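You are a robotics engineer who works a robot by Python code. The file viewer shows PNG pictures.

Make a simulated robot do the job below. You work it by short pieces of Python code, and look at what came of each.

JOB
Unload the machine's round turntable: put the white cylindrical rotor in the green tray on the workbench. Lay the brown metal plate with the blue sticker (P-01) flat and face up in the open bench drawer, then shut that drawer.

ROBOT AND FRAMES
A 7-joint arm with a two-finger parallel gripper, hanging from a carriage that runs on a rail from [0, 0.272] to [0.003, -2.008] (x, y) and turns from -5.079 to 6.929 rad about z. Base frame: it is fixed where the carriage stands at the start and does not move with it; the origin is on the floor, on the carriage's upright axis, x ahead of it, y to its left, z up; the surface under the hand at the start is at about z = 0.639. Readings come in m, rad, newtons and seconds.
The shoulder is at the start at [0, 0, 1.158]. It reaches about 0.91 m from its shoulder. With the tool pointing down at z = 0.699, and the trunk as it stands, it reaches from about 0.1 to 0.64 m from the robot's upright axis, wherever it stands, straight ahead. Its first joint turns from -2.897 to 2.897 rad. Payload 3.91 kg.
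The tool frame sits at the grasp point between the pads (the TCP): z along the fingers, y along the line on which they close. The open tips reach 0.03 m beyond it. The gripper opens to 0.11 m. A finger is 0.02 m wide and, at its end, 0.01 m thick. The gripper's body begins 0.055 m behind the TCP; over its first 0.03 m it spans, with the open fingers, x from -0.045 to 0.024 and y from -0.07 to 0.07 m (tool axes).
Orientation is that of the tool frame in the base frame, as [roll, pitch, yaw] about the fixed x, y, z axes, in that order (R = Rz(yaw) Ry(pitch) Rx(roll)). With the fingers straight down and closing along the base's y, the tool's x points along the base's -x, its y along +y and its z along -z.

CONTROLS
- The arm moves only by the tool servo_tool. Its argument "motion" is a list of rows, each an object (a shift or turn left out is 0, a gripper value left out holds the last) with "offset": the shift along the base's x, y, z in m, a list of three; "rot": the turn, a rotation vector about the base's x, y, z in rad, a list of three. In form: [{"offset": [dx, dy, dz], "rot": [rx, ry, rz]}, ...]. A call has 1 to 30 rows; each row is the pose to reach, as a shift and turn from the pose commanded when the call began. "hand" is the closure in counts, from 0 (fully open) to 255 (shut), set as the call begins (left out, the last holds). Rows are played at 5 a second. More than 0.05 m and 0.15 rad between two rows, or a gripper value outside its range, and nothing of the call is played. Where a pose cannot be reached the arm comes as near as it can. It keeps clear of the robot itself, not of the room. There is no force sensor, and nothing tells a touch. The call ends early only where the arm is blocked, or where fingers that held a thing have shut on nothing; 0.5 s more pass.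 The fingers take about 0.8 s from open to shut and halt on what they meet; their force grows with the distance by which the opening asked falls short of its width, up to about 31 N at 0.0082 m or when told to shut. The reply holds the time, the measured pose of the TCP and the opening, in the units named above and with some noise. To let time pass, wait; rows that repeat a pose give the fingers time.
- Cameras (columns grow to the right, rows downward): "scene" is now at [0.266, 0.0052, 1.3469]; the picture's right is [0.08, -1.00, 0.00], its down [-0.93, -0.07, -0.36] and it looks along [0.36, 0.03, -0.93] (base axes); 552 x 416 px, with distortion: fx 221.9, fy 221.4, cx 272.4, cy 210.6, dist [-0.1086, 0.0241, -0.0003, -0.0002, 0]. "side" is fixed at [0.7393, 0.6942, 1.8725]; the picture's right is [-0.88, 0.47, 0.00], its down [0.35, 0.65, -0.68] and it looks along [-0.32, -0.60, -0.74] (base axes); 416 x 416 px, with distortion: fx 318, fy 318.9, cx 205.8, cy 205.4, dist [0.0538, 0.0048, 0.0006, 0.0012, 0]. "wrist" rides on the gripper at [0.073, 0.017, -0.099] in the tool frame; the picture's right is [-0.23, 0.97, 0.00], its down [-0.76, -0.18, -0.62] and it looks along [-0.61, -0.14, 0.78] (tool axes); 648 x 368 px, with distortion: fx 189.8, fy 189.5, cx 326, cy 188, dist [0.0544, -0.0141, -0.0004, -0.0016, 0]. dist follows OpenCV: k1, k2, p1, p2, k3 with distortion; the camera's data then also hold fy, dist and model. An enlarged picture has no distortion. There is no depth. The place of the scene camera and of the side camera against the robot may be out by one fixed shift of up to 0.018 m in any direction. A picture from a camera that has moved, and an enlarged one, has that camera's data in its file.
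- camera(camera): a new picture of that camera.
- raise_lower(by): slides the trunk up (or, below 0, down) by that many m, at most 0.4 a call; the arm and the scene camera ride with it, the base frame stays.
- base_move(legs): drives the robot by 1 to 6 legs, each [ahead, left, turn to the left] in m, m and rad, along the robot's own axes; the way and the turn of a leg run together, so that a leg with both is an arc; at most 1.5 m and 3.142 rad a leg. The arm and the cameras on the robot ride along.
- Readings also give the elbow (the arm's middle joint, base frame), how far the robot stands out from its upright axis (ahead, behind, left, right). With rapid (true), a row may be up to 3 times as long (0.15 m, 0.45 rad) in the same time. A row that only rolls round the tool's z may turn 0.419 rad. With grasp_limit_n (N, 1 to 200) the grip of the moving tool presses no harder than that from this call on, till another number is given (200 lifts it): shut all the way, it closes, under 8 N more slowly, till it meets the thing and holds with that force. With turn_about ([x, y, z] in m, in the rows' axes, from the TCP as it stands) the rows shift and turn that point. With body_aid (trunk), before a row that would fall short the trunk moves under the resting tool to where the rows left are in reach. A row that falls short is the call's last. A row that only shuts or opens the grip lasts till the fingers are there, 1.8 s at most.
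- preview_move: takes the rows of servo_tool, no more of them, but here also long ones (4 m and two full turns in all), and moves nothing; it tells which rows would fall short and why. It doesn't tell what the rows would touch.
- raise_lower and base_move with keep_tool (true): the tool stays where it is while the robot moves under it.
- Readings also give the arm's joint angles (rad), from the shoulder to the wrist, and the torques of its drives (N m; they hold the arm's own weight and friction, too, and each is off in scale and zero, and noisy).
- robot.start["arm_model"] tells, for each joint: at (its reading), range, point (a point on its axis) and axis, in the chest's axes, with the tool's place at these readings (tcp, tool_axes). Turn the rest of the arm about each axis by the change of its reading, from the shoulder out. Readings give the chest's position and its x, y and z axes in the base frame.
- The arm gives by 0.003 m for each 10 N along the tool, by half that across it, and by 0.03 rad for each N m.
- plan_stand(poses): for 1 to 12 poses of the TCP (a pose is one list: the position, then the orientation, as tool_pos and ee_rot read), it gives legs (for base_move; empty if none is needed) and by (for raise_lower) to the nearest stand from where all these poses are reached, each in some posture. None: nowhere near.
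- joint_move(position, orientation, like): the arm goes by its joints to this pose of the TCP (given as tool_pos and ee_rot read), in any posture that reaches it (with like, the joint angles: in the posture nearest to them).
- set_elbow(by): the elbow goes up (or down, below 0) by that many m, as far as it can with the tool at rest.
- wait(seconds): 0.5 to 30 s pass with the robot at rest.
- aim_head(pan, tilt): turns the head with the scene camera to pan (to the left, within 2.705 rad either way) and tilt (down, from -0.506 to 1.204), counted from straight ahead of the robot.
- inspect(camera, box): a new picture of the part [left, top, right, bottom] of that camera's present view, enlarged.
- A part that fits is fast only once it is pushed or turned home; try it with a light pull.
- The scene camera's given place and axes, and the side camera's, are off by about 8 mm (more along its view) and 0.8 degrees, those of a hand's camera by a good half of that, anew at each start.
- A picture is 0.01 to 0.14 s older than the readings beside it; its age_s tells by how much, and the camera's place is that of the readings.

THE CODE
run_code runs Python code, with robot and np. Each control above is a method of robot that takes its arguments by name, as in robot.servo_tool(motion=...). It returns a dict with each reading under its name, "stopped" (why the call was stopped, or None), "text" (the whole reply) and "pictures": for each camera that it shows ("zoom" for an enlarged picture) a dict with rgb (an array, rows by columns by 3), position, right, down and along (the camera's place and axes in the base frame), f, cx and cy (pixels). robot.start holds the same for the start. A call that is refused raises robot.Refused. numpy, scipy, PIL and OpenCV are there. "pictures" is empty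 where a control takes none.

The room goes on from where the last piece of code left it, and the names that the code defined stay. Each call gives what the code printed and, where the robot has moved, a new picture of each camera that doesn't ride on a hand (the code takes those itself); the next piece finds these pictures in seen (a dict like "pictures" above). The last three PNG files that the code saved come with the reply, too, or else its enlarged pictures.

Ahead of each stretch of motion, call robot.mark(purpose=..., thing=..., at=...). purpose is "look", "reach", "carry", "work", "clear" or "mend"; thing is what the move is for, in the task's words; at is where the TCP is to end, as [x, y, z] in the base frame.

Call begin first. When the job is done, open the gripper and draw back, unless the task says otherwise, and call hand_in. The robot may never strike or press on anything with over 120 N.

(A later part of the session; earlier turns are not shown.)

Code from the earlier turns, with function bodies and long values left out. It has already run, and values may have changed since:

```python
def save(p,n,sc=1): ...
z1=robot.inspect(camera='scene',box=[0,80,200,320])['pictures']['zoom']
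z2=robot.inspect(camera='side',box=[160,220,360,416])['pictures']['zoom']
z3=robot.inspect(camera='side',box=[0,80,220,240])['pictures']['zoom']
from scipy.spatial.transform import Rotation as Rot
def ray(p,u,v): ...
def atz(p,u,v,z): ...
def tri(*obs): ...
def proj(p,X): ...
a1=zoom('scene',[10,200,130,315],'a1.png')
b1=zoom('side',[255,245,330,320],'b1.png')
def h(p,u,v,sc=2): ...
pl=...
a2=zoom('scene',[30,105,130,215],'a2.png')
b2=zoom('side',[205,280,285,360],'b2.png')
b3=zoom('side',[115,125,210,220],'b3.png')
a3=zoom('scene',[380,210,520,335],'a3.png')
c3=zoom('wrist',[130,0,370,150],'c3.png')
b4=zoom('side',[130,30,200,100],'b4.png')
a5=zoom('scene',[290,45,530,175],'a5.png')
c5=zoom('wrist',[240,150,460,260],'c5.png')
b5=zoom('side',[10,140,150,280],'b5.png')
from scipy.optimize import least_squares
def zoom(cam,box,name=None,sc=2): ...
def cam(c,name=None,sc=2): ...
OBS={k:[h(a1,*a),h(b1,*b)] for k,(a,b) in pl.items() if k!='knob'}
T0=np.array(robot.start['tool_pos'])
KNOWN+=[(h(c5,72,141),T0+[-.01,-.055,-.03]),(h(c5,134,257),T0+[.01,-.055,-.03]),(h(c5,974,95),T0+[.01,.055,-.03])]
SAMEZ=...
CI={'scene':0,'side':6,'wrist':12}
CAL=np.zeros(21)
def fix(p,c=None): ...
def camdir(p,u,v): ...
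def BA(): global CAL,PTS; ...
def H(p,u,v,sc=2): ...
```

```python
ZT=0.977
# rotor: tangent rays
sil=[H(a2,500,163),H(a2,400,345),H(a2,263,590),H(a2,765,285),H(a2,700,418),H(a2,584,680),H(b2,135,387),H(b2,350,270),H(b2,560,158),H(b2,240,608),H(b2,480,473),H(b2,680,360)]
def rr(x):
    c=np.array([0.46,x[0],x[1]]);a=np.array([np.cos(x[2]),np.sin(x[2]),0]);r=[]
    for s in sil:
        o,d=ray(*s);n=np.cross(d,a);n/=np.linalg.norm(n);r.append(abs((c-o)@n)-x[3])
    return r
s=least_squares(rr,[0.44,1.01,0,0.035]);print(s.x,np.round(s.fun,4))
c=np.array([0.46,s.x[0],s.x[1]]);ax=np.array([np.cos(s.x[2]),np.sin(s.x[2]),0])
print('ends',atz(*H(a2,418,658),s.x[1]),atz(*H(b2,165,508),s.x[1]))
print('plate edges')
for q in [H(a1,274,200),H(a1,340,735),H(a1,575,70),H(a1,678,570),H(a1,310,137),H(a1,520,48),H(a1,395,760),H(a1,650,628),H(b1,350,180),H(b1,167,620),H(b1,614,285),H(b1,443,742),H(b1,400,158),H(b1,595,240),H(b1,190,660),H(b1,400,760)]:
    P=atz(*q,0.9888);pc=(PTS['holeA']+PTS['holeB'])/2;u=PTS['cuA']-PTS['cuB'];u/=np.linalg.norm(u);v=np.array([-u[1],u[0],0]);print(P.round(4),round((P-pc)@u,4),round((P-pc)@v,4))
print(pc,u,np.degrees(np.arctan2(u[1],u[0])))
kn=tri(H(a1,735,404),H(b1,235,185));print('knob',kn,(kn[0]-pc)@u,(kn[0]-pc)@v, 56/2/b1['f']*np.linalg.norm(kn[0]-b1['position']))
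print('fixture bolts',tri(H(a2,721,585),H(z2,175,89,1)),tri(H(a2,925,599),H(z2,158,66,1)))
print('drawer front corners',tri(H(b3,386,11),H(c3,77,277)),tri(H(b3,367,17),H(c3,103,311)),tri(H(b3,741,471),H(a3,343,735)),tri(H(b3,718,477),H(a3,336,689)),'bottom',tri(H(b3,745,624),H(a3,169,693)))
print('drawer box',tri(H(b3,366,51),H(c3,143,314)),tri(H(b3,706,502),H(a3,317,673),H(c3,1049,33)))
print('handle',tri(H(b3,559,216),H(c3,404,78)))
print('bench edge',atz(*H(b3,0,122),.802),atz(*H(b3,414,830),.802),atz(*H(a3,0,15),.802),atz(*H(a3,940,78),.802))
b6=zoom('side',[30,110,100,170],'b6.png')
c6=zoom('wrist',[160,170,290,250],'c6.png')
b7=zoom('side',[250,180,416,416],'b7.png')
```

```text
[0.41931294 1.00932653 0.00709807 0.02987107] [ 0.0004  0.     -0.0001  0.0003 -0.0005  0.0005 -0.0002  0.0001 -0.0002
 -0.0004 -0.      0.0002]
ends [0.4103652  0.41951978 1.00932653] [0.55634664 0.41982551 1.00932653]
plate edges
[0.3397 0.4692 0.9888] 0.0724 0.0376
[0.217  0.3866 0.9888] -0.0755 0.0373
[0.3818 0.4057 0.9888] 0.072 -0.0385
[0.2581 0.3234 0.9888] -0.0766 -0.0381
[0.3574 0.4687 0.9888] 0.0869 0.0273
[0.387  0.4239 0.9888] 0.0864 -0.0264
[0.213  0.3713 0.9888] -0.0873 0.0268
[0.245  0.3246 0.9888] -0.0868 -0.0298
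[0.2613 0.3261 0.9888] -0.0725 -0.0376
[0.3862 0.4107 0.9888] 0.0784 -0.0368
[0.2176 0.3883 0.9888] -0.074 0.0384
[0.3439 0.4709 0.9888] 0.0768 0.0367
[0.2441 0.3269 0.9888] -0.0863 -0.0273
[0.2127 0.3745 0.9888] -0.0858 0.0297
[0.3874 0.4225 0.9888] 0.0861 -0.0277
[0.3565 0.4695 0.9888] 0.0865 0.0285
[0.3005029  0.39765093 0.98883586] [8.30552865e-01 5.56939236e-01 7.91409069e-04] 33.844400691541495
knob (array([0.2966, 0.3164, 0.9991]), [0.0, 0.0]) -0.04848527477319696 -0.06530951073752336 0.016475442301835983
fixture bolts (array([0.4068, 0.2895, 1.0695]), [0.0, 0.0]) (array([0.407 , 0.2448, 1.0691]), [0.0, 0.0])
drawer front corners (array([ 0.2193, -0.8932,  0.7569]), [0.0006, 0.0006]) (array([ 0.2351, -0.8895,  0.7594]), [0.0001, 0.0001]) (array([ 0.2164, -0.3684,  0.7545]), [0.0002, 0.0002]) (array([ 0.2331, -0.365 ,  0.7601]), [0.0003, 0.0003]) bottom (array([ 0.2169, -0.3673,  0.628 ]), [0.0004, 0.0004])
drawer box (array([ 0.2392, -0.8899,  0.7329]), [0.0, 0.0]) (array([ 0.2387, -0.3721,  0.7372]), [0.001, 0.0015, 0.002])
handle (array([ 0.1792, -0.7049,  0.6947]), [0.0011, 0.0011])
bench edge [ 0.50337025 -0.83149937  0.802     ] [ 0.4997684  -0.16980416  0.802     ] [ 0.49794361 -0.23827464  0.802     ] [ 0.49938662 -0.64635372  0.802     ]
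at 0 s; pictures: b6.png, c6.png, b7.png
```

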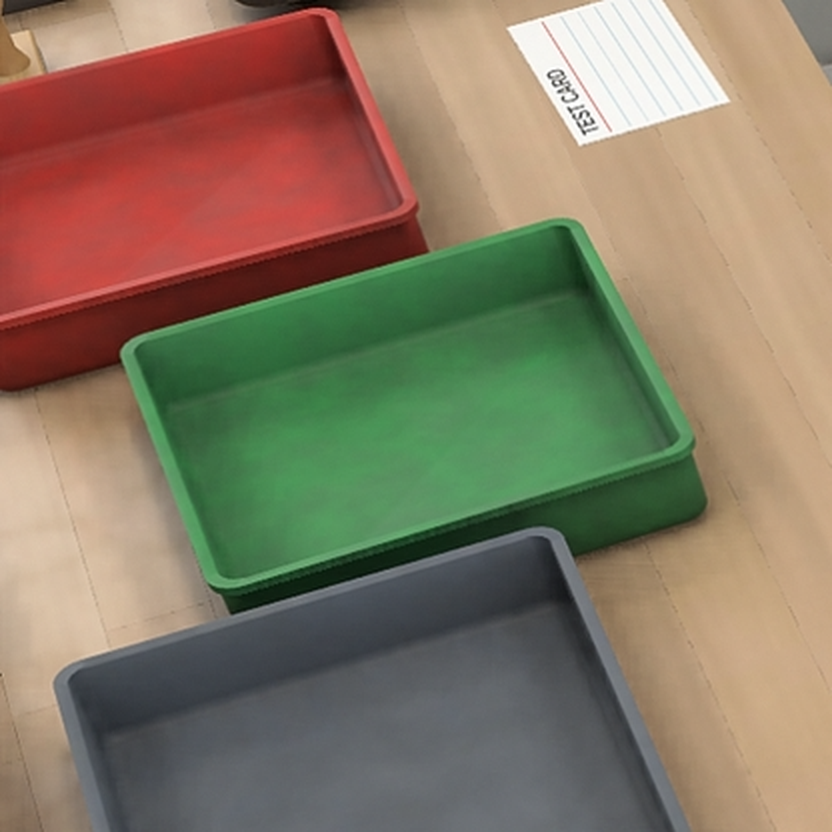

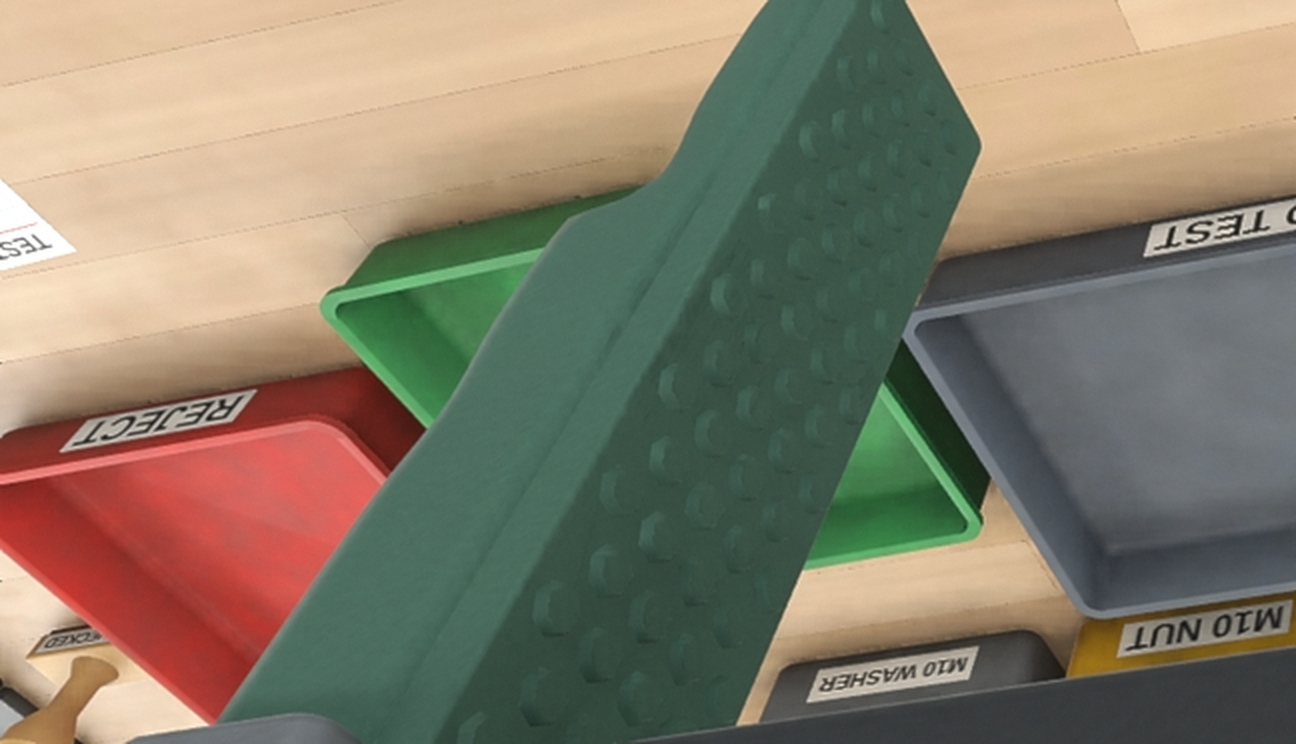

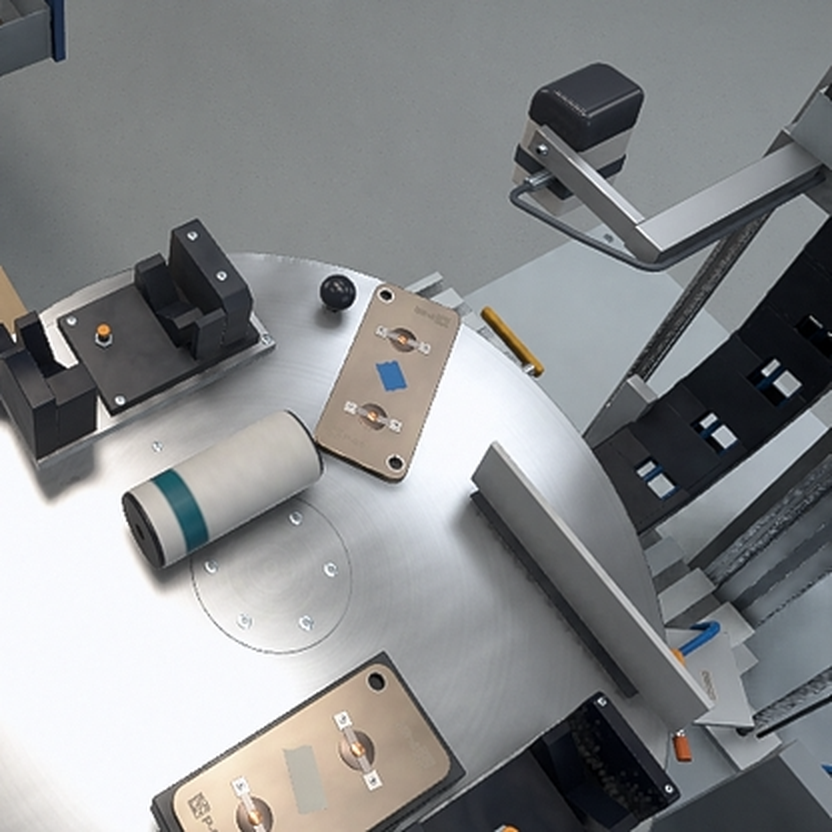

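```python
t1=tri(H(b6,574,219),H(c6,322,298));t2=tri(H(b6,214,587),H(c6,977,534));print(t1,t2)
zt=(t1[0][2]+t2[0][2])/2
for q in [(574,219),(214,587),(122,347),(694,443)]: print(atz(*H(b6,*q),zt))
print('bottom',atz(*H(b6,705,512),.802))
robot.mark(purpose='look',thing="machine's round turntable",at=robot.start['tool_pos'])
r=robot.aim_head(pan=1.35,tilt=0.6);print(r['text'])
a8=cam('scene','a8.png');print({a:b for a,b in a8.items() if a!='rgb'})
b8=cam('side','b8.png')
```

```text
(array([ 0.6477, -1.0025,  0.8412]), [0.0004, 0.0004]) (array([ 0.8441, -0.8044,  0.8404]), [0.0001, 0.0001])
[ 0.64777167 -1.00404136  0.8408    ]
[ 0.84407788 -0.80386998  0.8408    ]
[ 0.84959064 -0.99906432  0.8408    ]
[ 0.64228151 -0.80708643  0.8408    ]
bottom [ 0.64684262 -0.81178579  0.802     ]
time: 1.9
tool_pos: [0.355, -0.4122, 1.2814]
ee_rot: [-3.141, 0.0, -3.14]
gripper_width: 0.1099
joint angles: [0.237, 2.04, 1.286, 1.11, 1.241, 2.011, 1.651]
joint torques: [2.07, 19.89, -5.88, 0.52, -0.27, 0.08, -0.35]
elbow: [0.2952, -0.1076, 1.3306]
trunk travel left (down, up): [-0.081, 0.499]
robot x, y, heading: [0.0015, -0.0031, 0.003]
stands out: [0.404, 0.094, 0.12, 0.481]
chest position: [0.0002, -0.0001, 1.1581]
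chest axes: [[1.0, 0.0, 0.0], [0.0, 1.0, 0.0], [0.0, 0.0, 1.0]]
head pan, tilt: [1.347, 0.6]
{'position': array([0.2248, 0.1091, 1.402 ]), 'right': array([ 0.9752, -0.2214,  0.    ]), 'down': array([-0.125 , -0.5508, -0.8252]), 'along': array([ 0.1827,  0.8048, -0.5648]), 'f': 221.9, 'cx': 272.4, 'cy': 210.6, 'fy': 221.4, 'dist': array([-0.1086,  0.0241, -0.0003, -0.0002,  0.    ]), 'model': 'radial', 'age_s': 0.072, 'cam': 'scene'}
at 2 s; pictures: scene, side, a8.png, b8.png
```

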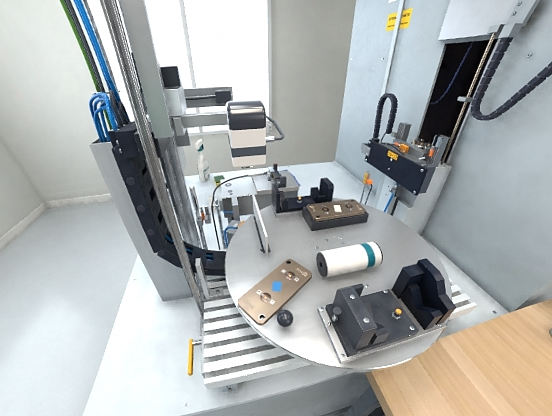

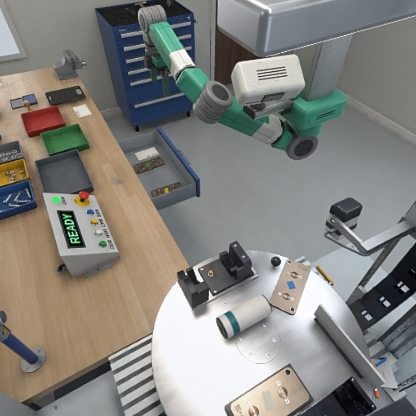

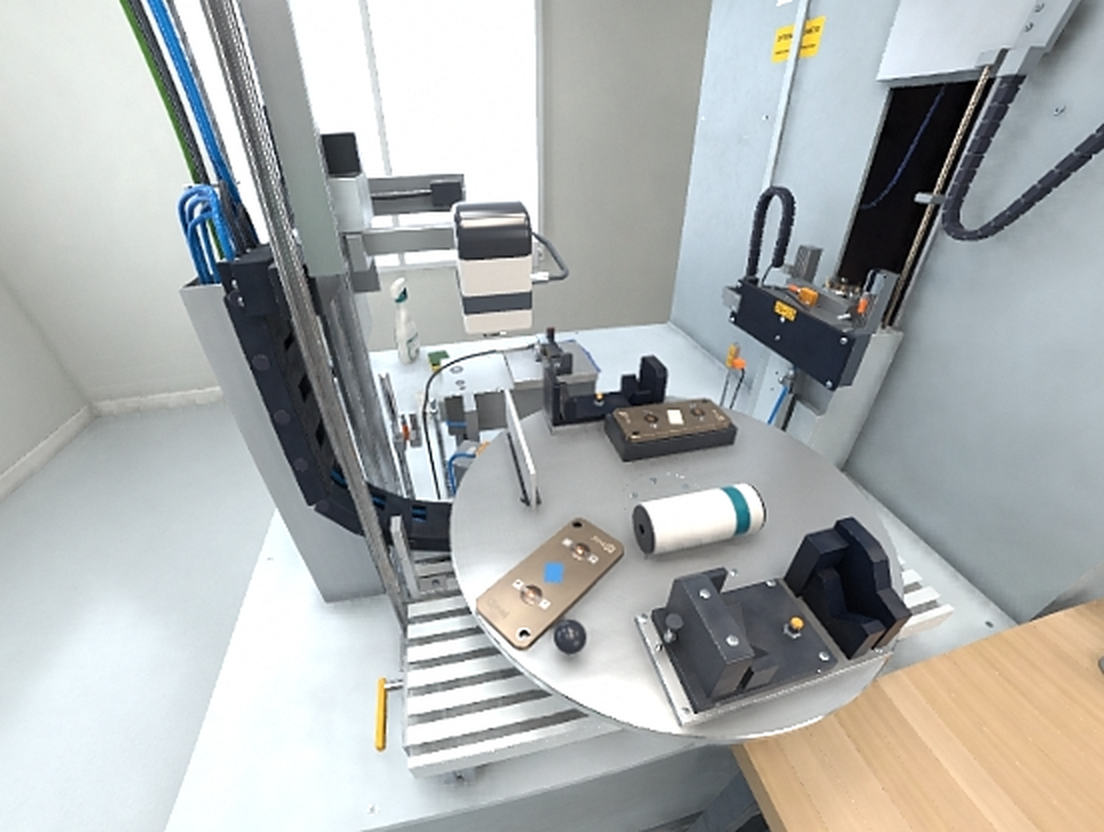

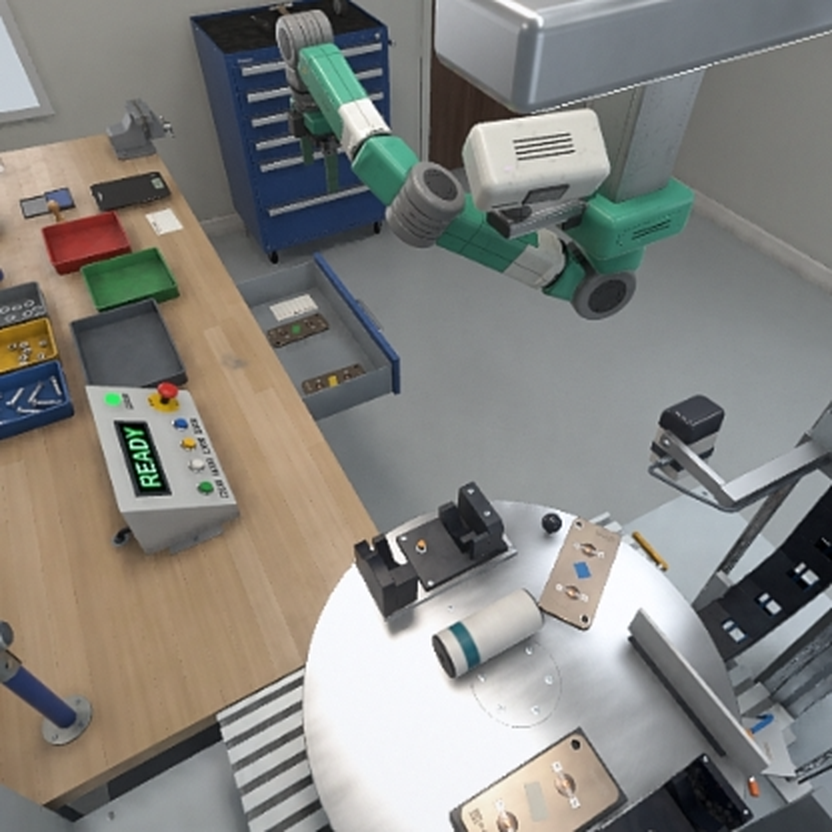

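```python
a9=zoom('scene',[150,70,300,185],'a9.png')
b9=zoom('side',[315,180,416,281],'b9.png')
a10=zoom('scene',[220,190,460,370],'a10.png')
```

```text
at 2 s; pictures: a9.png, b9.png, a10.png
```

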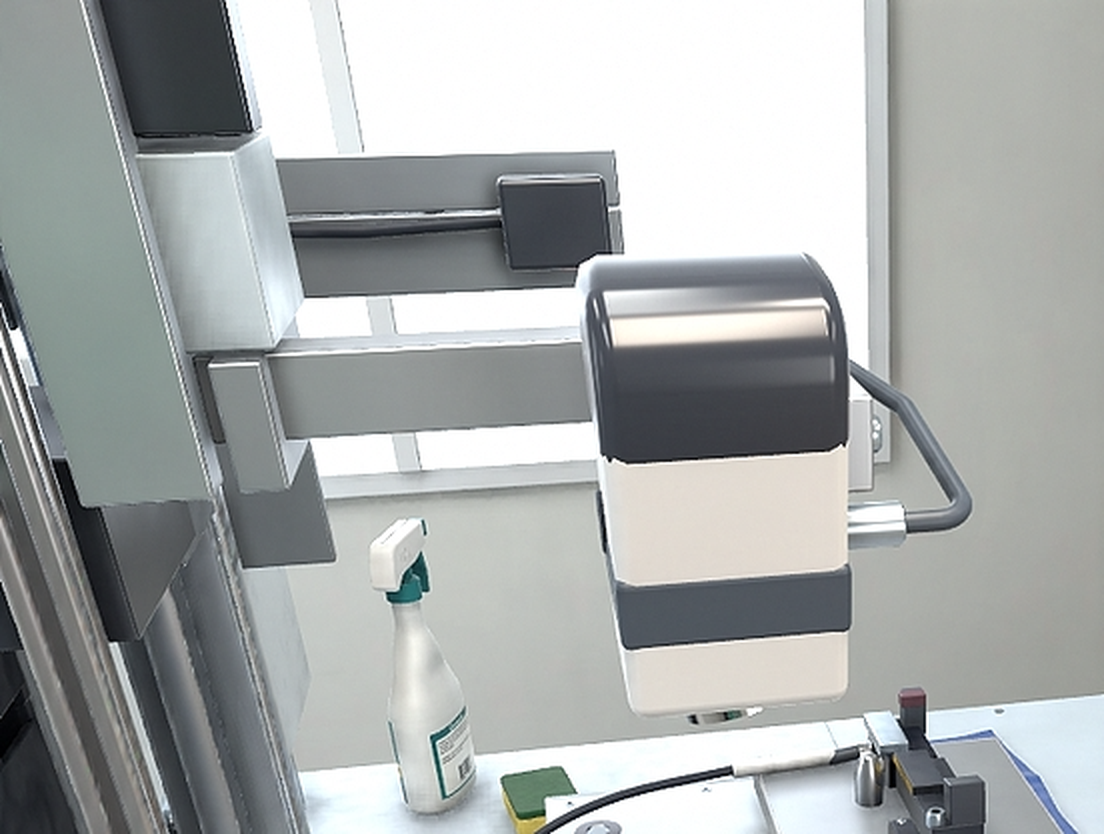

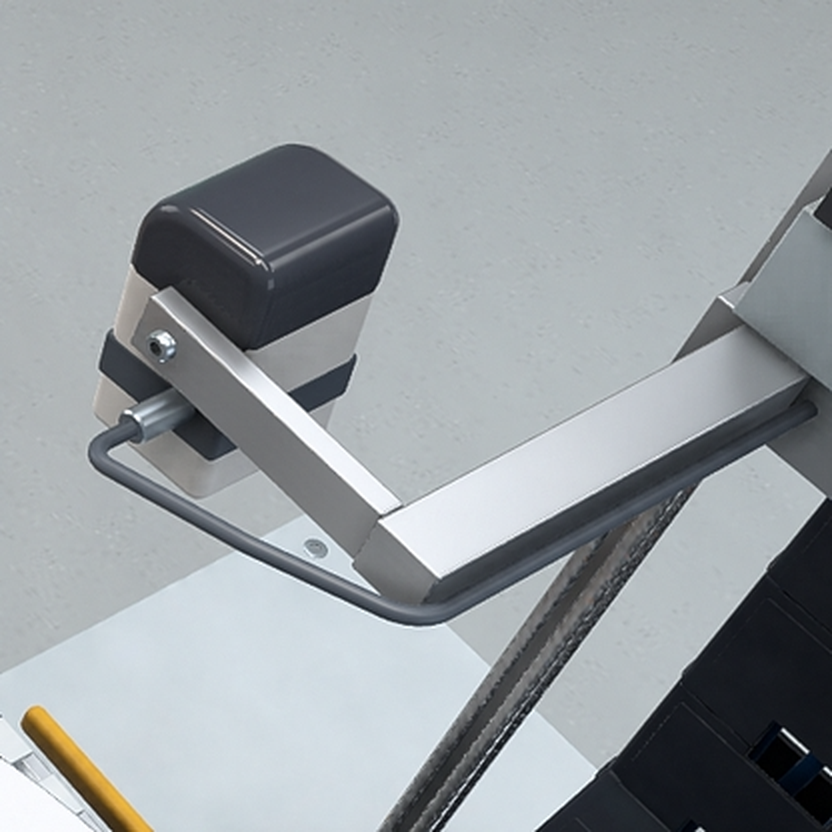

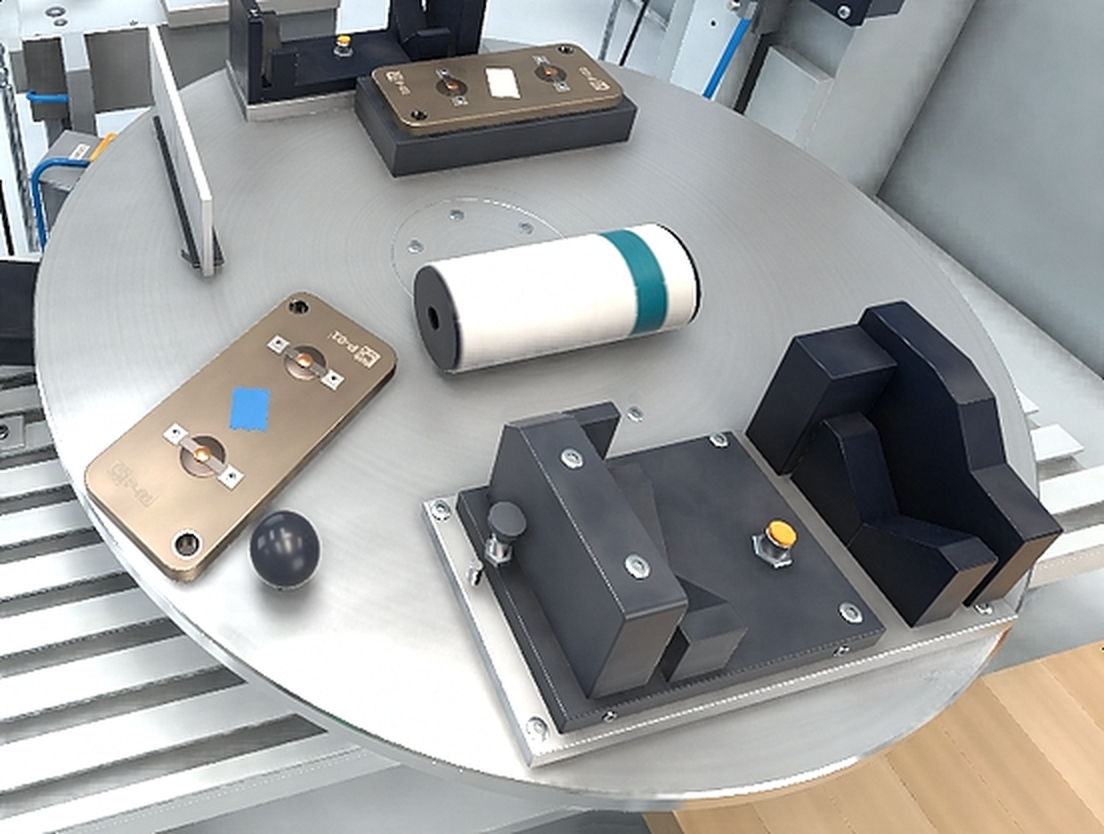

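```python
for k,q in {'holeA':(298,306),'holeB':(186,544),'cuA':(304,360),'cuB':(202,454),'s1':(278,343),'s2':(332,379),'s3':(175,434),'s4':(231,476),'bolt':(441,510),'tb1':(634,414),'fb1':(719,439)}.items():
    print(k,(proj(fix(a10),PTS[k])[0]*2+.5).round(1),q); OBS[k].append(h(a10,*q))
OBS['tb2']=[h(a10,457,214),h(b2,646,772)];OBS['tb3']=[h(a10,526,228),h(b2,468,767)];OBS['tb4']=[h(a10,416,246),h(b2,718,618),h(a2,271,480)]
SAMEZ.append(['tb2','tb3','tb4'])
BA()
for k in ['holeA','holeB','cuA','cuB','tb1','tb2','tb3','tb4','card1','wood1']: print(k,PTS[k].round(4))
print('bolt',tri(H(a9,880,434),H(b9,158,347)))
print('conn end',tri(H(a9,905,524),H(b9,130,426)))
print('cable bend',tri(H(a9,962,510),H(b9,98,452)))
print('blk/white corner',tri(H(a9,845,445),H(b9,131,265)))
print('band top',tri(H(a9,850,566),H(b9,108,329)))
print('bottom',tri(H(a9,846,697),H(b9,95,412)))
for y in (0.37,0.38,0.39):
    for q in [(610,460),(635,712),(590,262),(725,722)]:
        o,d=ray(*H(a9,*q));print(y,q,(o+d*(y-o[1])/d[1]).round(3))
print('bar near column',tri(H(a9,272,356),H(b9,742,326)))
print('divider',tri(H(a10,206,197),H(b7,497,443)))
print('fixture R',tri(H(a10,1061,532),H(z2,36,122,1)), tri(H(a10,795,336),H(z2,101,157,1)))
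print('fixture L',tri(H(a10,505,426),H(b7,247,285)),tri(H(a10,625,614),H(b7,199,218)))
print('knob',tri(H(a1,735,404),H(b1,235,185),H(a10,285,549)))
```

```text
holeA [299.7 318.6] (298, 306)
holeB [188.3 560.8] (186, 544)
cuA [306.6 372.2] (304, 360)
cuB [203.5 467.7] (202, 454)
s1 [278.9 356.1] (278, 343)
s2 [334.5 392.4] (332, 379)
s3 [175.5 447.8] (175, 434)
s4 [232.3 492. ] (231, 476)
bolt [443.8 525.4] (441, 510)
tb1 [639.6 427. ] (634, 414)
fb1 [724.4 453.2] (719, 439)
cost 76.71233665850664 max 44.69517817190055
[[-0.0044  0.0011 -0.0096  0.0044 -0.0035  0.0026]
 [-0.0014  0.0025  0.0015 -0.0037  0.0003  0.0018]
 [-0.0007 -0.0013  0.0052  0.0035  0.     -0.0034]] [ 0.0076  0.0006 -0.0083]
holeA [0.3458 0.462  0.989 ]
holeB [0.2554 0.3342 0.9889]
cuA [0.3377 0.4218 0.9912]
cuB [0.2712 0.3771 0.9911]
tb1 [0.5028 0.3567 0.9797]
tb2 [0.4768 0.5257 0.9804]
tb3 [0.5158 0.5029 0.9803]
tb4 [0.4387 0.5034 0.9805]
card1 [ 0.4038 -0.8637  0.6431]
wood1 [ 0.6302 -0.6486  0.8022]
bolt (array([0.2975, 0.4344, 1.3207]), [0.0003, 0.0003])
conn end (array([0.3048, 0.4408, 1.2987]), [0.0002, 0.0002])
cable bend (array([0.3194, 0.444 , 1.3001]), [0.0002, 0.0002])
blk/white corner (array([0.2857, 0.4111, 1.324 ]), [0.0003, 0.0003])
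band top (array([0.2863, 0.4125, 1.2988]), [0.0001, 0.0001])
bottom (array([0.2853, 0.418 , 1.267 ]), [0.0005, 0.0005])
0.37 (610, 460) [0.236 0.37  1.334]
0.37 (635, 712) [0.236 0.37  1.288]
0.37 (590, 262) [0.236 0.37  1.365]
0.37 (725, 722) [0.253 0.37  1.284]
0.38 (610, 460) [0.236 0.38  1.332]
0.38 (635, 712) [0.236 0.38  1.283]
0.38 (590, 262) [0.237 0.38  1.363]
0.38 (725, 722) [0.254 0.38  1.28 ]
0.39 (610, 460) [0.237 0.39  1.329]
0.39 (635, 712) [0.236 0.39  1.279]
0.39 (590, 262) [0.237 0.39  1.362]
0.39 (725, 722) [0.255 0.39  1.275]
bar near column (array([0.1644, 0.5051, 1.3295]), [0.0007, 0.0007])
divider (array([0.2988, 0.5012, 1.0507]), [0.0006, 0.0006])
fixture R (array([0.5956, 0.2302, 1.0433]), [0.0005, 0.0005]) (array([0.546 , 0.3284, 1.0621]), [0.0003, 0.0003])
fixture L (array([0.3909, 0.3079, 1.0678]), [0.003, 0.003]) (array([0.3932, 0.2309, 1.0688]), [0.0009, 0.0009])
knob (array([0.2969, 0.3165, 0.9992]), [0.0002, 0.0002, 0.0004])
at 2 s; pictures: none, as the robot has not moved
```

```python
# second head pose gets its own correction
CI={'scene':0,'side':6,'wrist':12,'scene2':21}
NC=27
for p in (a8,a9,a10): p['cam']='scene2'
def fix(p,c=None):
    if p.get('fixed'): return p
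    c=CAL if c is None else c
    i=CI[p['cam']];R=np.stack([p['right'],p['down'],p['along']],1)
    q=dict(p);q['position']=np.array(p['position'])+R@c[i:i+3]+(c[18:21] if i!=12 else 0)
    R=R@Rot.from_rotvec(c[i+3:i+6]).as_matrix()
    q['right'],q['down'],q['along']=R.T;q['fixed']=True
    return q
def BA():
    global CAL,PTS
    keys=list(OBS);X0=np.array([tri(*OBS[k])[0] for k in keys])
    L=[(j,p,camdir(p,u,v)) for j,k in enumerate(keys) for p,u,v in OBS[k]]
    K=[(X,p,camdir(p,u,v)) for (p,u,v),X in KNOWN]
    sig=np.array([.005,.005,.008,.009,.009,.009]*2+[.003,.003,.004,.005,.005,.005]+[.008]*3+[.005,.005,.008,.012,.012,.012]*((NC-21)//6))
    def res(x):
        c=x[:NC];X=x[NC:].reshape(-1,3);r=[c/sig,(c[0:3]-c[21:24])/0.003];cache={}
        def e(p,d,P):
            if id(p) not in cache:
                q=fix(p,c);cache[id(p)]=(q['position'],np.stack([q['right'],q['down'],q['along']],1))
            o,R=cache[id(p)];w=R@d;w/=np.linalg.norm(w);v=P-o;n=np.linalg.norm(v);return v/n-w,n
        for j,p,d in L:
            a,n=e(p,d,X[j]);r.append(a/(0.002 if p['cam']=='wrist' else 0.001))
        for P,p,d in K:
            a,n=e(p,d,P);r.append(a*n/0.0012)
        for g in SAMEZ:
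            z=np.array([X[keys.index(k),2] for k in g]);r.append((z-z.mean())/0.0005)
        return np.concatenate(r)
    s=least_squares(res,np.r_[np.zeros(NC),X0.ravel()],loss='soft_l1',x_scale=0.01)
    CAL=s.x[:NC];PTS=dict(zip(keys,s.x[NC:].reshape(-1,3)))
    print('cost',s.cost,'max',np.abs(s.fun).max());print(CAL[:18].reshape(3,6).round(4),CAL[18:].round(4))
BA()
for k in ['holeA','holeB','cuA','cuB','tb1','tb2','card1','wood1']: print(k,PTS[k].round(4))
print('cable bend',tri(H(a9,962,510),H(b9,98,452)),'bottom',tri(H(a9,846,697),H(b9,95,412)),tri(H(a9,845,445),H(b9,131,265)))
AM=robot.start['arm_model'];Q0=np.array(AM['at']);AP=np.array(AM['point']);AX=np.array(AM['axis']);AX/=np.linalg.norm(AX,axis=1)[:,None];RG=np.array(AM['range'])
def fk(q,chest=(0,0,1.158),hd=0):
    R=Rot.from_euler('z',hd).as_matrix();t=np.array(chest,float);P=[];A=[]
    for i in range(7):
        P.append(R@AP[i]+t);A.append(R@AX[i])
        Ri=Rot.from_rotvec(AX[i]*(q[i]-Q0[i])).as_matrix()
        t=t+R@(AP[i]-Ri@AP[i]);R=R@Ri
    return R@np.array(AM['tcp'])+t,R@np.array(AM['tool_axes']).T,np.array(P),np.array(A)
def ik(p,R,q0,chest=(0,0,1.158),hd=0,q3=None):
    def f(q):
        a,b,_,_=fk(q,chest,hd)
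        return np.r_[a-p,0.3*Rot.from_matrix(b@R.T).as_rotvec(),1e-3*(q-q0),0 if q3 is None else 0.03*(q[2]-q3)]
    s=least_squares(f,np.clip(q0,RG[:,0]+1e-3,RG[:,1]-1e-3),bounds=(RG[:,0],RG[:,1]));return s.x,np.linalg.norm(s.fun[:6])
RD=np.diag([-1.,1,-1])
def ori(yaw,tilt): # tilt>0: fingers point toward the yawed +x
    return Rot.from_euler('z',yaw,degrees=True).as_matrix()@Rot.from_euler('y',-tilt,degrees=True).as_matrix()@RD
np.set_printoptions(suppress=True,linewidth=160)
for name,p,R,ch in [('rotor',[.48,.419,1.015],ori(0,25),(0,0,1.158)),('above',[.5,.25,1.17],ori(0,25),(0,0,1.158)),('tray',[.738,-.903,.842],ori(0,25),(0,-.903,1.158)),('plate',[.3005,.398,1.011],ori(34,0),(0,0,1.158)),('plate20',[.3005,.398,1.011],ori(34,20),(0,-0.1,1.158)),('drawer',[.365,-.594,.672],ori(0,20),(0,-.9,1.158))]:
    for q3 in (-1.2,-1.57,-1.9):
        q,e=ik(np.array(p),R,np.array([-.3,1.6,q3,1.1,-1.5,1.5,-1.]),ch,q3=q3);_,_,P,_=fk(q,ch);print(name,q.round(2),round(e,4),'elbow',P[3].round(3),'wrist',P[5].round(3))
b11=zoom('side',[120,0,240,120],'b11.png')
b12=zoom('side',[190,40,360,210],'b12.png')
print(robot.preview_move(motion=[{'offset':[0.15,0.6,-0.1],'rot':[0,-0.43,0]}]))
```

```text
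cost 77.31625891498817 max 44.59122156972833
[[-0.0044 -0.     -0.0082  0.0058 -0.0031  0.0029]
 [-0.0025  0.0031  0.0016 -0.0042 -0.0003  0.0027]
 [-0.0006 -0.0014  0.0053  0.0025 -0.0001 -0.003 ]] [ 0.0059  0.0005 -0.0076 -0.0042  0.0018 -0.008   0.0042 -0.0004 -0.0001]
holeA [0.3464 0.4617 0.9889]
holeB [0.2559 0.334  0.9887]
cuA [0.3383 0.4216 0.9911]
cuB [0.2718 0.3769 0.991 ]
tb1 [0.5033 0.3565 0.9799]
tb2 [0.4774 0.5253 0.9805]
card1 [ 0.4043 -0.8639  0.6431]
wood1 [ 0.6305 -0.6488  0.8026]
cable bend (array([0.3189, 0.4436, 1.2995]), [0.0, 0.0]) bottom (array([0.2849, 0.4176, 1.2664]), [0.0003, 0.0003]) (array([0.2851, 0.4106, 1.3233]), [0.0006, 0.0006])
rotor [-0.16  1.37 -1.2   1.44 -2.29  1.85 -1.76] 0.0 elbow [0.34  0.092 1.099] wrist [0.393 0.419 1.201]
rotor [-0.11  1.67 -1.57  1.44 -1.91  1.57 -1.6 ] 0.0 elbow [0.348 0.076 1.193] wrist [0.393 0.419 1.201]
rotor [-0.15  1.93 -1.9   1.44 -1.61  1.3  -1.55] 0.0 elbow [0.327 0.087 1.273] wrist [0.393 0.419 1.201]
above [ 0.29  1.74 -1.2   1.69 -1.79  1.84 -1.81] 0.0 elbow [ 0.343 -0.066  1.233] wrist [0.413 0.25  1.356]
above [ 0.37  2.16 -1.57  1.69 -1.41  1.4  -1.8 ] 0.0 elbow [ 0.288 -0.073  1.356] wrist [0.413 0.25  1.356]
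above [ 0.37  2.16 -1.57  1.68 -1.41  1.4  -1.8 ] 0.001 elbow [ 0.288 -0.072  1.357] wrist [0.414 0.251 1.355]
tray [ 0.41  1.19 -1.2   0.89 -2.27  1.2  -2.71] 0.0 elbow [ 0.321 -1.006  1.038] wrist [ 0.651 -0.903  1.028]
tray [ 0.45  1.35 -1.57  0.89 -1.96  1.05 -2.62] 0.0 elbow [ 0.329 -1.019  1.081] wrist [ 0.651 -0.903  1.028]
tray [ 0.42  1.51 -1.9   0.89 -1.65  0.89 -2.57] 0.0 elbow [ 0.338 -1.015  1.123] wrist [ 0.651 -0.903  1.028]
plate [-0.13  1.33 -1.2   1.77 -1.75  1.97 -1.92] 0.0 elbow [0.342 0.079 1.088] wrist [0.301 0.398 1.216]
plate [-0.05  1.75 -1.57  1.77 -1.4   1.54 -1.92] 0.0 elbow [0.348 0.055 1.221] wrist [0.301 0.398 1.216]
plate [-0.11  2.1  -1.9   1.77 -1.08  1.19 -2.04] 0.0 elbow [0.307 0.07  1.327] wrist [0.301 0.398 1.216]
plate20 [-0.32  1.32 -1.2   1.69 -2.15  1.85 -1.93] 0.0 elbow [0.319 0.044 1.082] wrist [0.242 0.359 1.204]
plate20 [-0.25  1.7  -1.57  1.69 -1.78  1.48 -1.78] 0.0 elbow [0.332 0.024 1.204] wrist [0.242 0.359 1.204]
plate20 [-0.31  2.03 -1.9   1.69 -1.49  1.14 -1.75] 0.0 elbow [0.298 0.032 1.305] wrist [0.242 0.359 1.204]
drawer [ 0.31  0.61 -1.6   1.7  -2.86  1.59 -1.8 ] 0.0028 elbow [ 0.205 -0.926  0.866] wrist [ 0.297 -0.592  0.866]
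drawer [ 0.32  0.62 -1.62  1.71 -2.86  1.58 -1.78] 0.0004 elbow [ 0.206 -0.929  0.867] wrist [ 0.295 -0.594  0.865]
drawer [ 0.22  0.99 -1.9   1.71 -2.55  1.41 -1.43] 0.0 elbow [ 0.292 -0.929  0.954] wrist [ 0.295 -0.594  0.865]
{'stopped': None, 'text': "would fall short: row 1 (row 1: the arm would meet the robot's body; short by 0.61 m and 0.419 rad; another posture of the arm reaches the last pose; with body_aid the robot looks for a place from which the rows are in reach)", 'would fall short': "row 1 (row 1: the arm would meet the robot's body; short by 0.61 m and 0.419 rad; another posture of the arm reaches the last pose; with body_aid the robot looks for a place from which the rows are in reach)", 'pictures': {}}
at 2 s; pictures: scene, side, b11.png, b12.png
```

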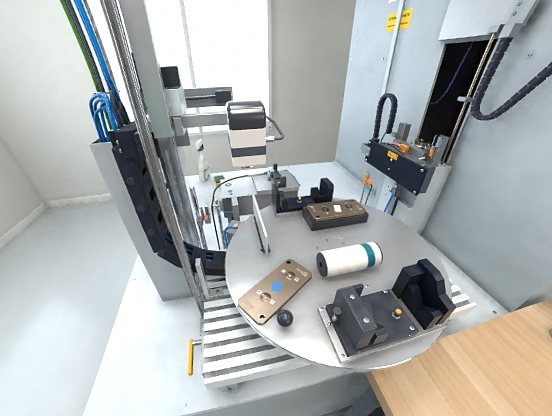

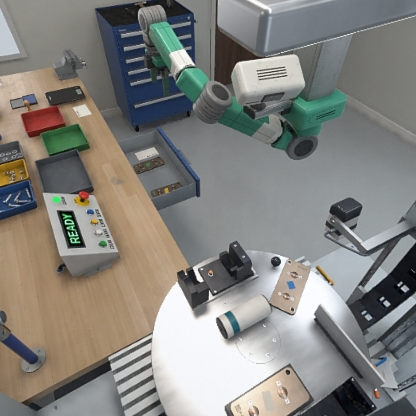

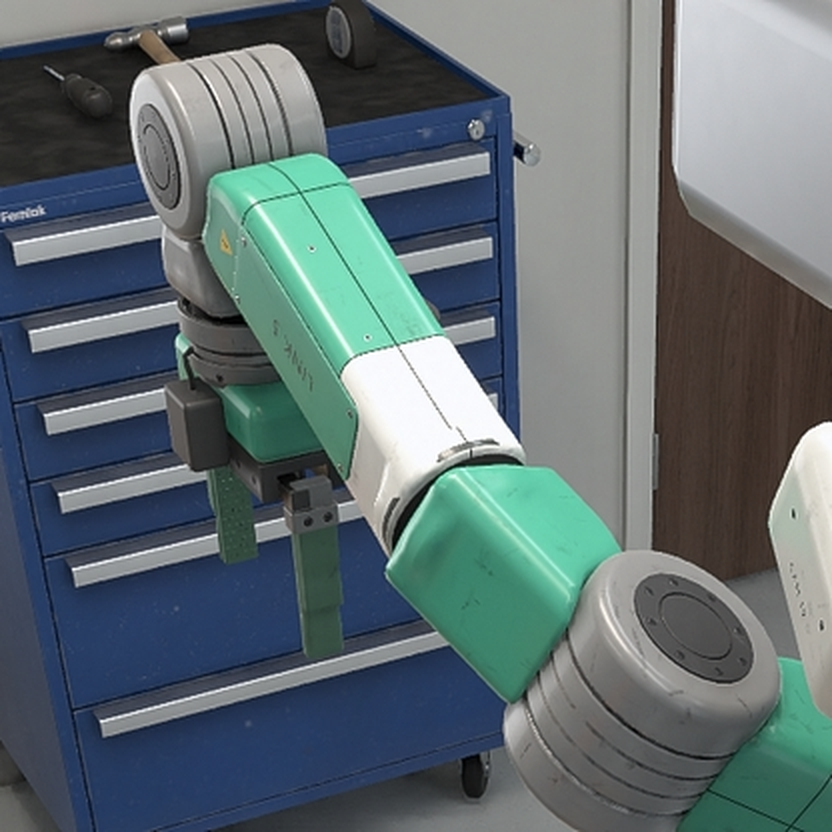

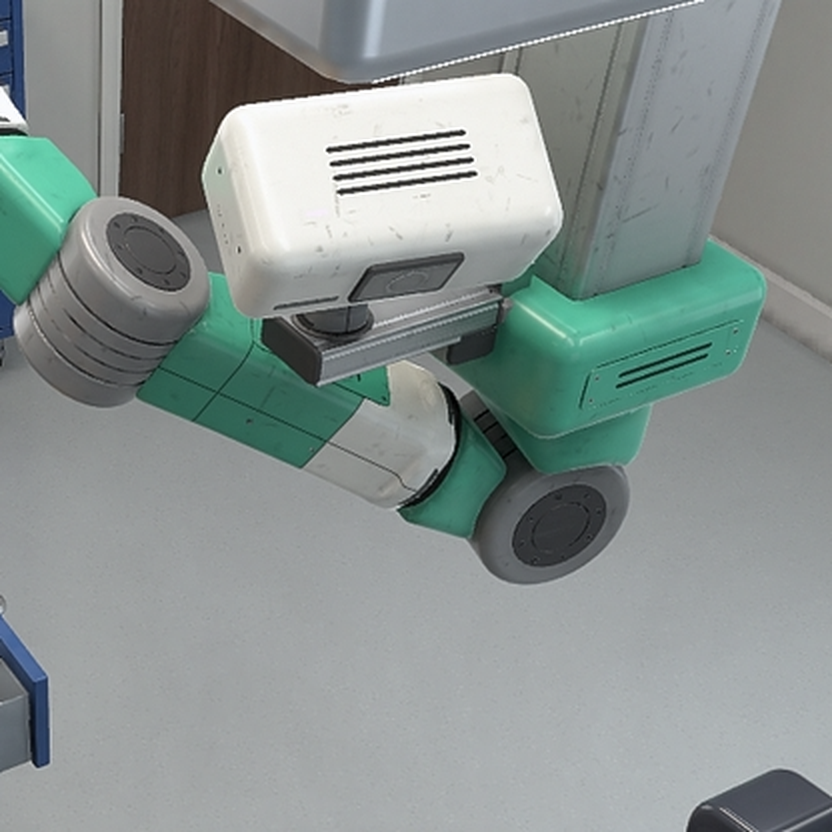

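```python
OBS['tb4']=OBS['tb4'][:2]
BA()
for k in ['holeA','holeB','cuA','cuB','tb1','tb2','card1','wood1']: print(k,PTS[k].round(4))
print('cable bend',tri(H(a9,962,510),H(b9,98,452)),'bottom',tri(H(a9,846,697),H(b9,95,412)),tri(H(a9,845,445),H(b9,131,265)))
sil=[H(a2,500,163),H(a2,400,345),H(a2,263,590),H(a2,765,285),H(a2,700,418),H(a2,584,680),H(b2,135,387),H(b2,350,270),H(b2,560,158),H(b2,240,608),H(b2,480,473),H(b2,680,360),H(a10,450,259),H(a10,640,226),H(a10,470,368),H(a10,680,326)]
s=least_squares(rr,[0.44,1.01,0,0.035]);print(s.x,np.round(s.fun,4))
print('ends',tri(H(a2,418,658),H(a10,433,318)),atz(*H(b2,165,508),s.x[1]))
for p,q3 in [([.52,.25,1.17],-1.3),([.52,.3,1.17],-1.3),([.51,.38,1.13],-1.4)]:
    q,e=ik(np.array(p),ori(0,25),np.array([-.3,1.6,q3,1.1,-1.5,1.5,-1.]),q3=q3);print(q.round(2),e)
    for t in np.linspace(0,1,11):
        a,R,P,_=fk(Q0+(q-Q0)*t);print(round(t,1),a.round(3),R[:,2].round(2),'el',P[3].round(3),'wr',P[5].round(3))
```

```text
cost 9.189225584087659 max 1.3501024463193156
[[-0.003   0.0006 -0.0059  0.0069 -0.0036  0.0028]
 [-0.0028  0.0033  0.0029 -0.0051 -0.0011  0.0029]
 [-0.0007 -0.0015  0.0054  0.0019 -0.0001 -0.0031]] [ 0.0051  0.0017 -0.0054 -0.0023  0.0009 -0.0065 -0.0025 -0.0026  0.0002]
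holeA [0.346  0.462  0.9887]
holeB [0.2557 0.3344 0.9885]
cuA [0.338  0.4219 0.9909]
cuB [0.2716 0.3772 0.9908]
tb1 [0.5031 0.3569 0.9798]
tb2 [0.4768 0.5258 0.979 ]
card1 [ 0.405  -0.8648  0.6418]
wood1 [ 0.6312 -0.6491  0.802 ]
cable bend (array([0.3187, 0.444 , 1.2998]), [0.0002, 0.0002]) bottom (array([0.285 , 0.4181, 1.267 ]), [0.0005, 0.0005]) (array([0.2852, 0.4111, 1.3238]), [0.0003, 0.0003])
[0.41966934 1.00928023 0.00636405 0.02980626] [ 0.0004 -0.     -0.0002  0.0004 -0.0003  0.0007 -0.0001  0.0002 -0.0001 -0.0003  0.      0.0002  0.     -0.0002 -0.0004 -0.0004]
ends (array([0.4105, 0.4191, 1.0097]), [0.0002, 0.0002]) [0.55703874 0.42008878 1.00928023]
[ 0.31  1.84 -1.3   1.62 -1.72  1.72 -1.85] 4.270040227491339e-06
0.0 [ 0.355 -0.411  1.281] [ 0. -0. -1.] el [ 0.295 -0.108  1.328] wr [ 0.355 -0.411  1.486]
0.1 [ 0.25  -0.414  1.355] [-0.33 -0.18 -0.93] el [ 0.295 -0.106  1.33 ] wr [ 0.317 -0.377  1.544]
0.2 [ 0.162 -0.363  1.443] [-0.63 -0.19 -0.75] el [ 0.296 -0.103  1.33 ] wr [ 0.291 -0.323  1.597]
0.3 [ 0.109 -0.261  1.522] [-0.82 -0.05 -0.57] el [ 0.298 -0.098  1.329] wr [ 0.277 -0.252  1.639]
0.4 [ 0.099 -0.127  1.571] [-0.87  0.2  -0.45] el [ 0.302 -0.092  1.326] wr [ 0.278 -0.168  1.663]
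0.5 [0.131 0.014 1.578] [-0.78  0.45 -0.43] el [ 0.307 -0.085  1.321] wr [ 0.29  -0.078  1.667]
0.6 [0.196 0.14  1.539] [-0.57  0.62 -0.53] el [ 0.312 -0.079  1.313] wr [0.313 0.012 1.647]
0.7 [0.28  0.23  1.463] [-0.31  0.65 -0.69] el [ 0.319 -0.074  1.303] wr [0.343 0.095 1.604]
0.8 [0.369 0.275 1.365] [-0.03  0.53 -0.85] el [ 0.325 -0.07   1.29 ] wr [0.376 0.166 1.539]
0.9 [0.452 0.278 1.263] [ 0.22  0.29 -0.93] el [ 0.33  -0.068  1.276] wr [0.408 0.219 1.454]
1.0 [0.52 0.25 1.17] [ 0.42 -0.   -0.91] el [ 0.336 -0.069  1.261] wr [0.433 0.25  1.356]
[ 0.16  1.81 -1.3   1.5  -1.78  1.76 -1.83] 3.5850379367124643e-06
0.0 [ 0.355 -0.411  1.281] [ 0. -0. -1.] el [ 0.295 -0.108  1.328] wr [ 0.355 -0.411  1.486]
0.1 [ 0.258 -0.41   1.355] [-0.34 -0.18 -0.92] el [ 0.297 -0.102  1.329] wr [ 0.328 -0.372  1.544]
0.2 [ 0.179 -0.357  1.445] [-0.64 -0.21 -0.74] el [ 0.3   -0.094  1.329] wr [ 0.31  -0.314  1.596]
0.3 [ 0.132 -0.255  1.526] [-0.84 -0.07 -0.54] el [ 0.304 -0.084  1.327] wr [ 0.304 -0.24   1.636]
0.4 [ 0.123 -0.12   1.577] [-0.9   0.16 -0.41] el [ 0.309 -0.074  1.323] wr [ 0.308 -0.154  1.66 ]
0.5 [0.153 0.025 1.583] [-0.82  0.42 -0.39] el [ 0.314 -0.063  1.317] wr [ 0.321 -0.061  1.663]
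0.6 [0.212 0.156 1.543] [-0.63  0.6  -0.49] el [ 0.32  -0.052  1.308] wr [0.341 0.032 1.644]
0.7 [0.29  0.254 1.464] [-0.37  0.65 -0.67] el [ 0.327 -0.041  1.297] wr [0.365 0.121 1.601]
0.8 [0.373 0.308 1.364] [-0.08  0.53 -0.84] el [ 0.333 -0.032  1.284] wr [0.391 0.198 1.537]
0.9 [0.452 0.32  1.261] [ 0.19  0.29 -0.94] el [ 0.339 -0.024  1.269] wr [0.414 0.259 1.453]
1.0 [0.52 0.3  1.17] [ 0.42 -0.   -0.91] el [ 0.344 -0.019  1.253] wr [0.433 0.3   1.356]
[-0.04  1.78 -1.4   1.37 -1.83  1.7  -1.77] 3.0475123782138164e-06
0.0 [ 0.355 -0.411  1.281] [ 0. -0. -1.] el [ 0.295 -0.108  1.328] wr [ 0.355 -0.411  1.486]
0.1 [ 0.268 -0.405  1.359] [-0.35 -0.21 -0.91] el [ 0.299 -0.096  1.328] wr [ 0.34  -0.362  1.546]
0.2 [ 0.198 -0.348  1.454] [-0.66 -0.26 -0.7 ] el [ 0.304 -0.082  1.327] wr [ 0.333 -0.295  1.599]
0.3 [ 0.157 -0.24   1.54 ] [-0.87 -0.14 -0.48] el [ 0.31  -0.065  1.325] wr [ 0.335 -0.212  1.637]
0.4 [ 0.151 -0.096  1.592] [-0.94  0.1  -0.32] el [ 0.315 -0.048  1.32 ] wr [ 0.344 -0.117  1.658]
0.5 [0.178 0.061 1.594] [-0.88  0.37 -0.31] el [ 0.321 -0.029  1.312] wr [ 0.358 -0.015  1.656]
0.6 [0.23  0.205 1.543] [-0.7   0.57 -0.43] el [ 0.327 -0.011  1.302] wr [0.374 0.088 1.631]
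0.7 [0.298 0.314 1.451] [-0.45  0.63 -0.63] el [0.333 0.007 1.289] wr [0.391 0.185 1.581]
0.8 [0.373 0.376 1.338] [-0.16  0.52 -0.84] el [0.337 0.024 1.274] wr [0.405 0.269 1.509]
0.9 [0.445 0.394 1.225] [ 0.14  0.29 -0.95] el [0.341 0.039 1.257] wr [0.416 0.336 1.419]
1.0 [0.51 0.38 1.13] [ 0.42  0.   -0.91] el [0.345 0.052 1.239] wr [0.423 0.38  1.316]
at 2 s; pictures: none, as the robot has not moved
```

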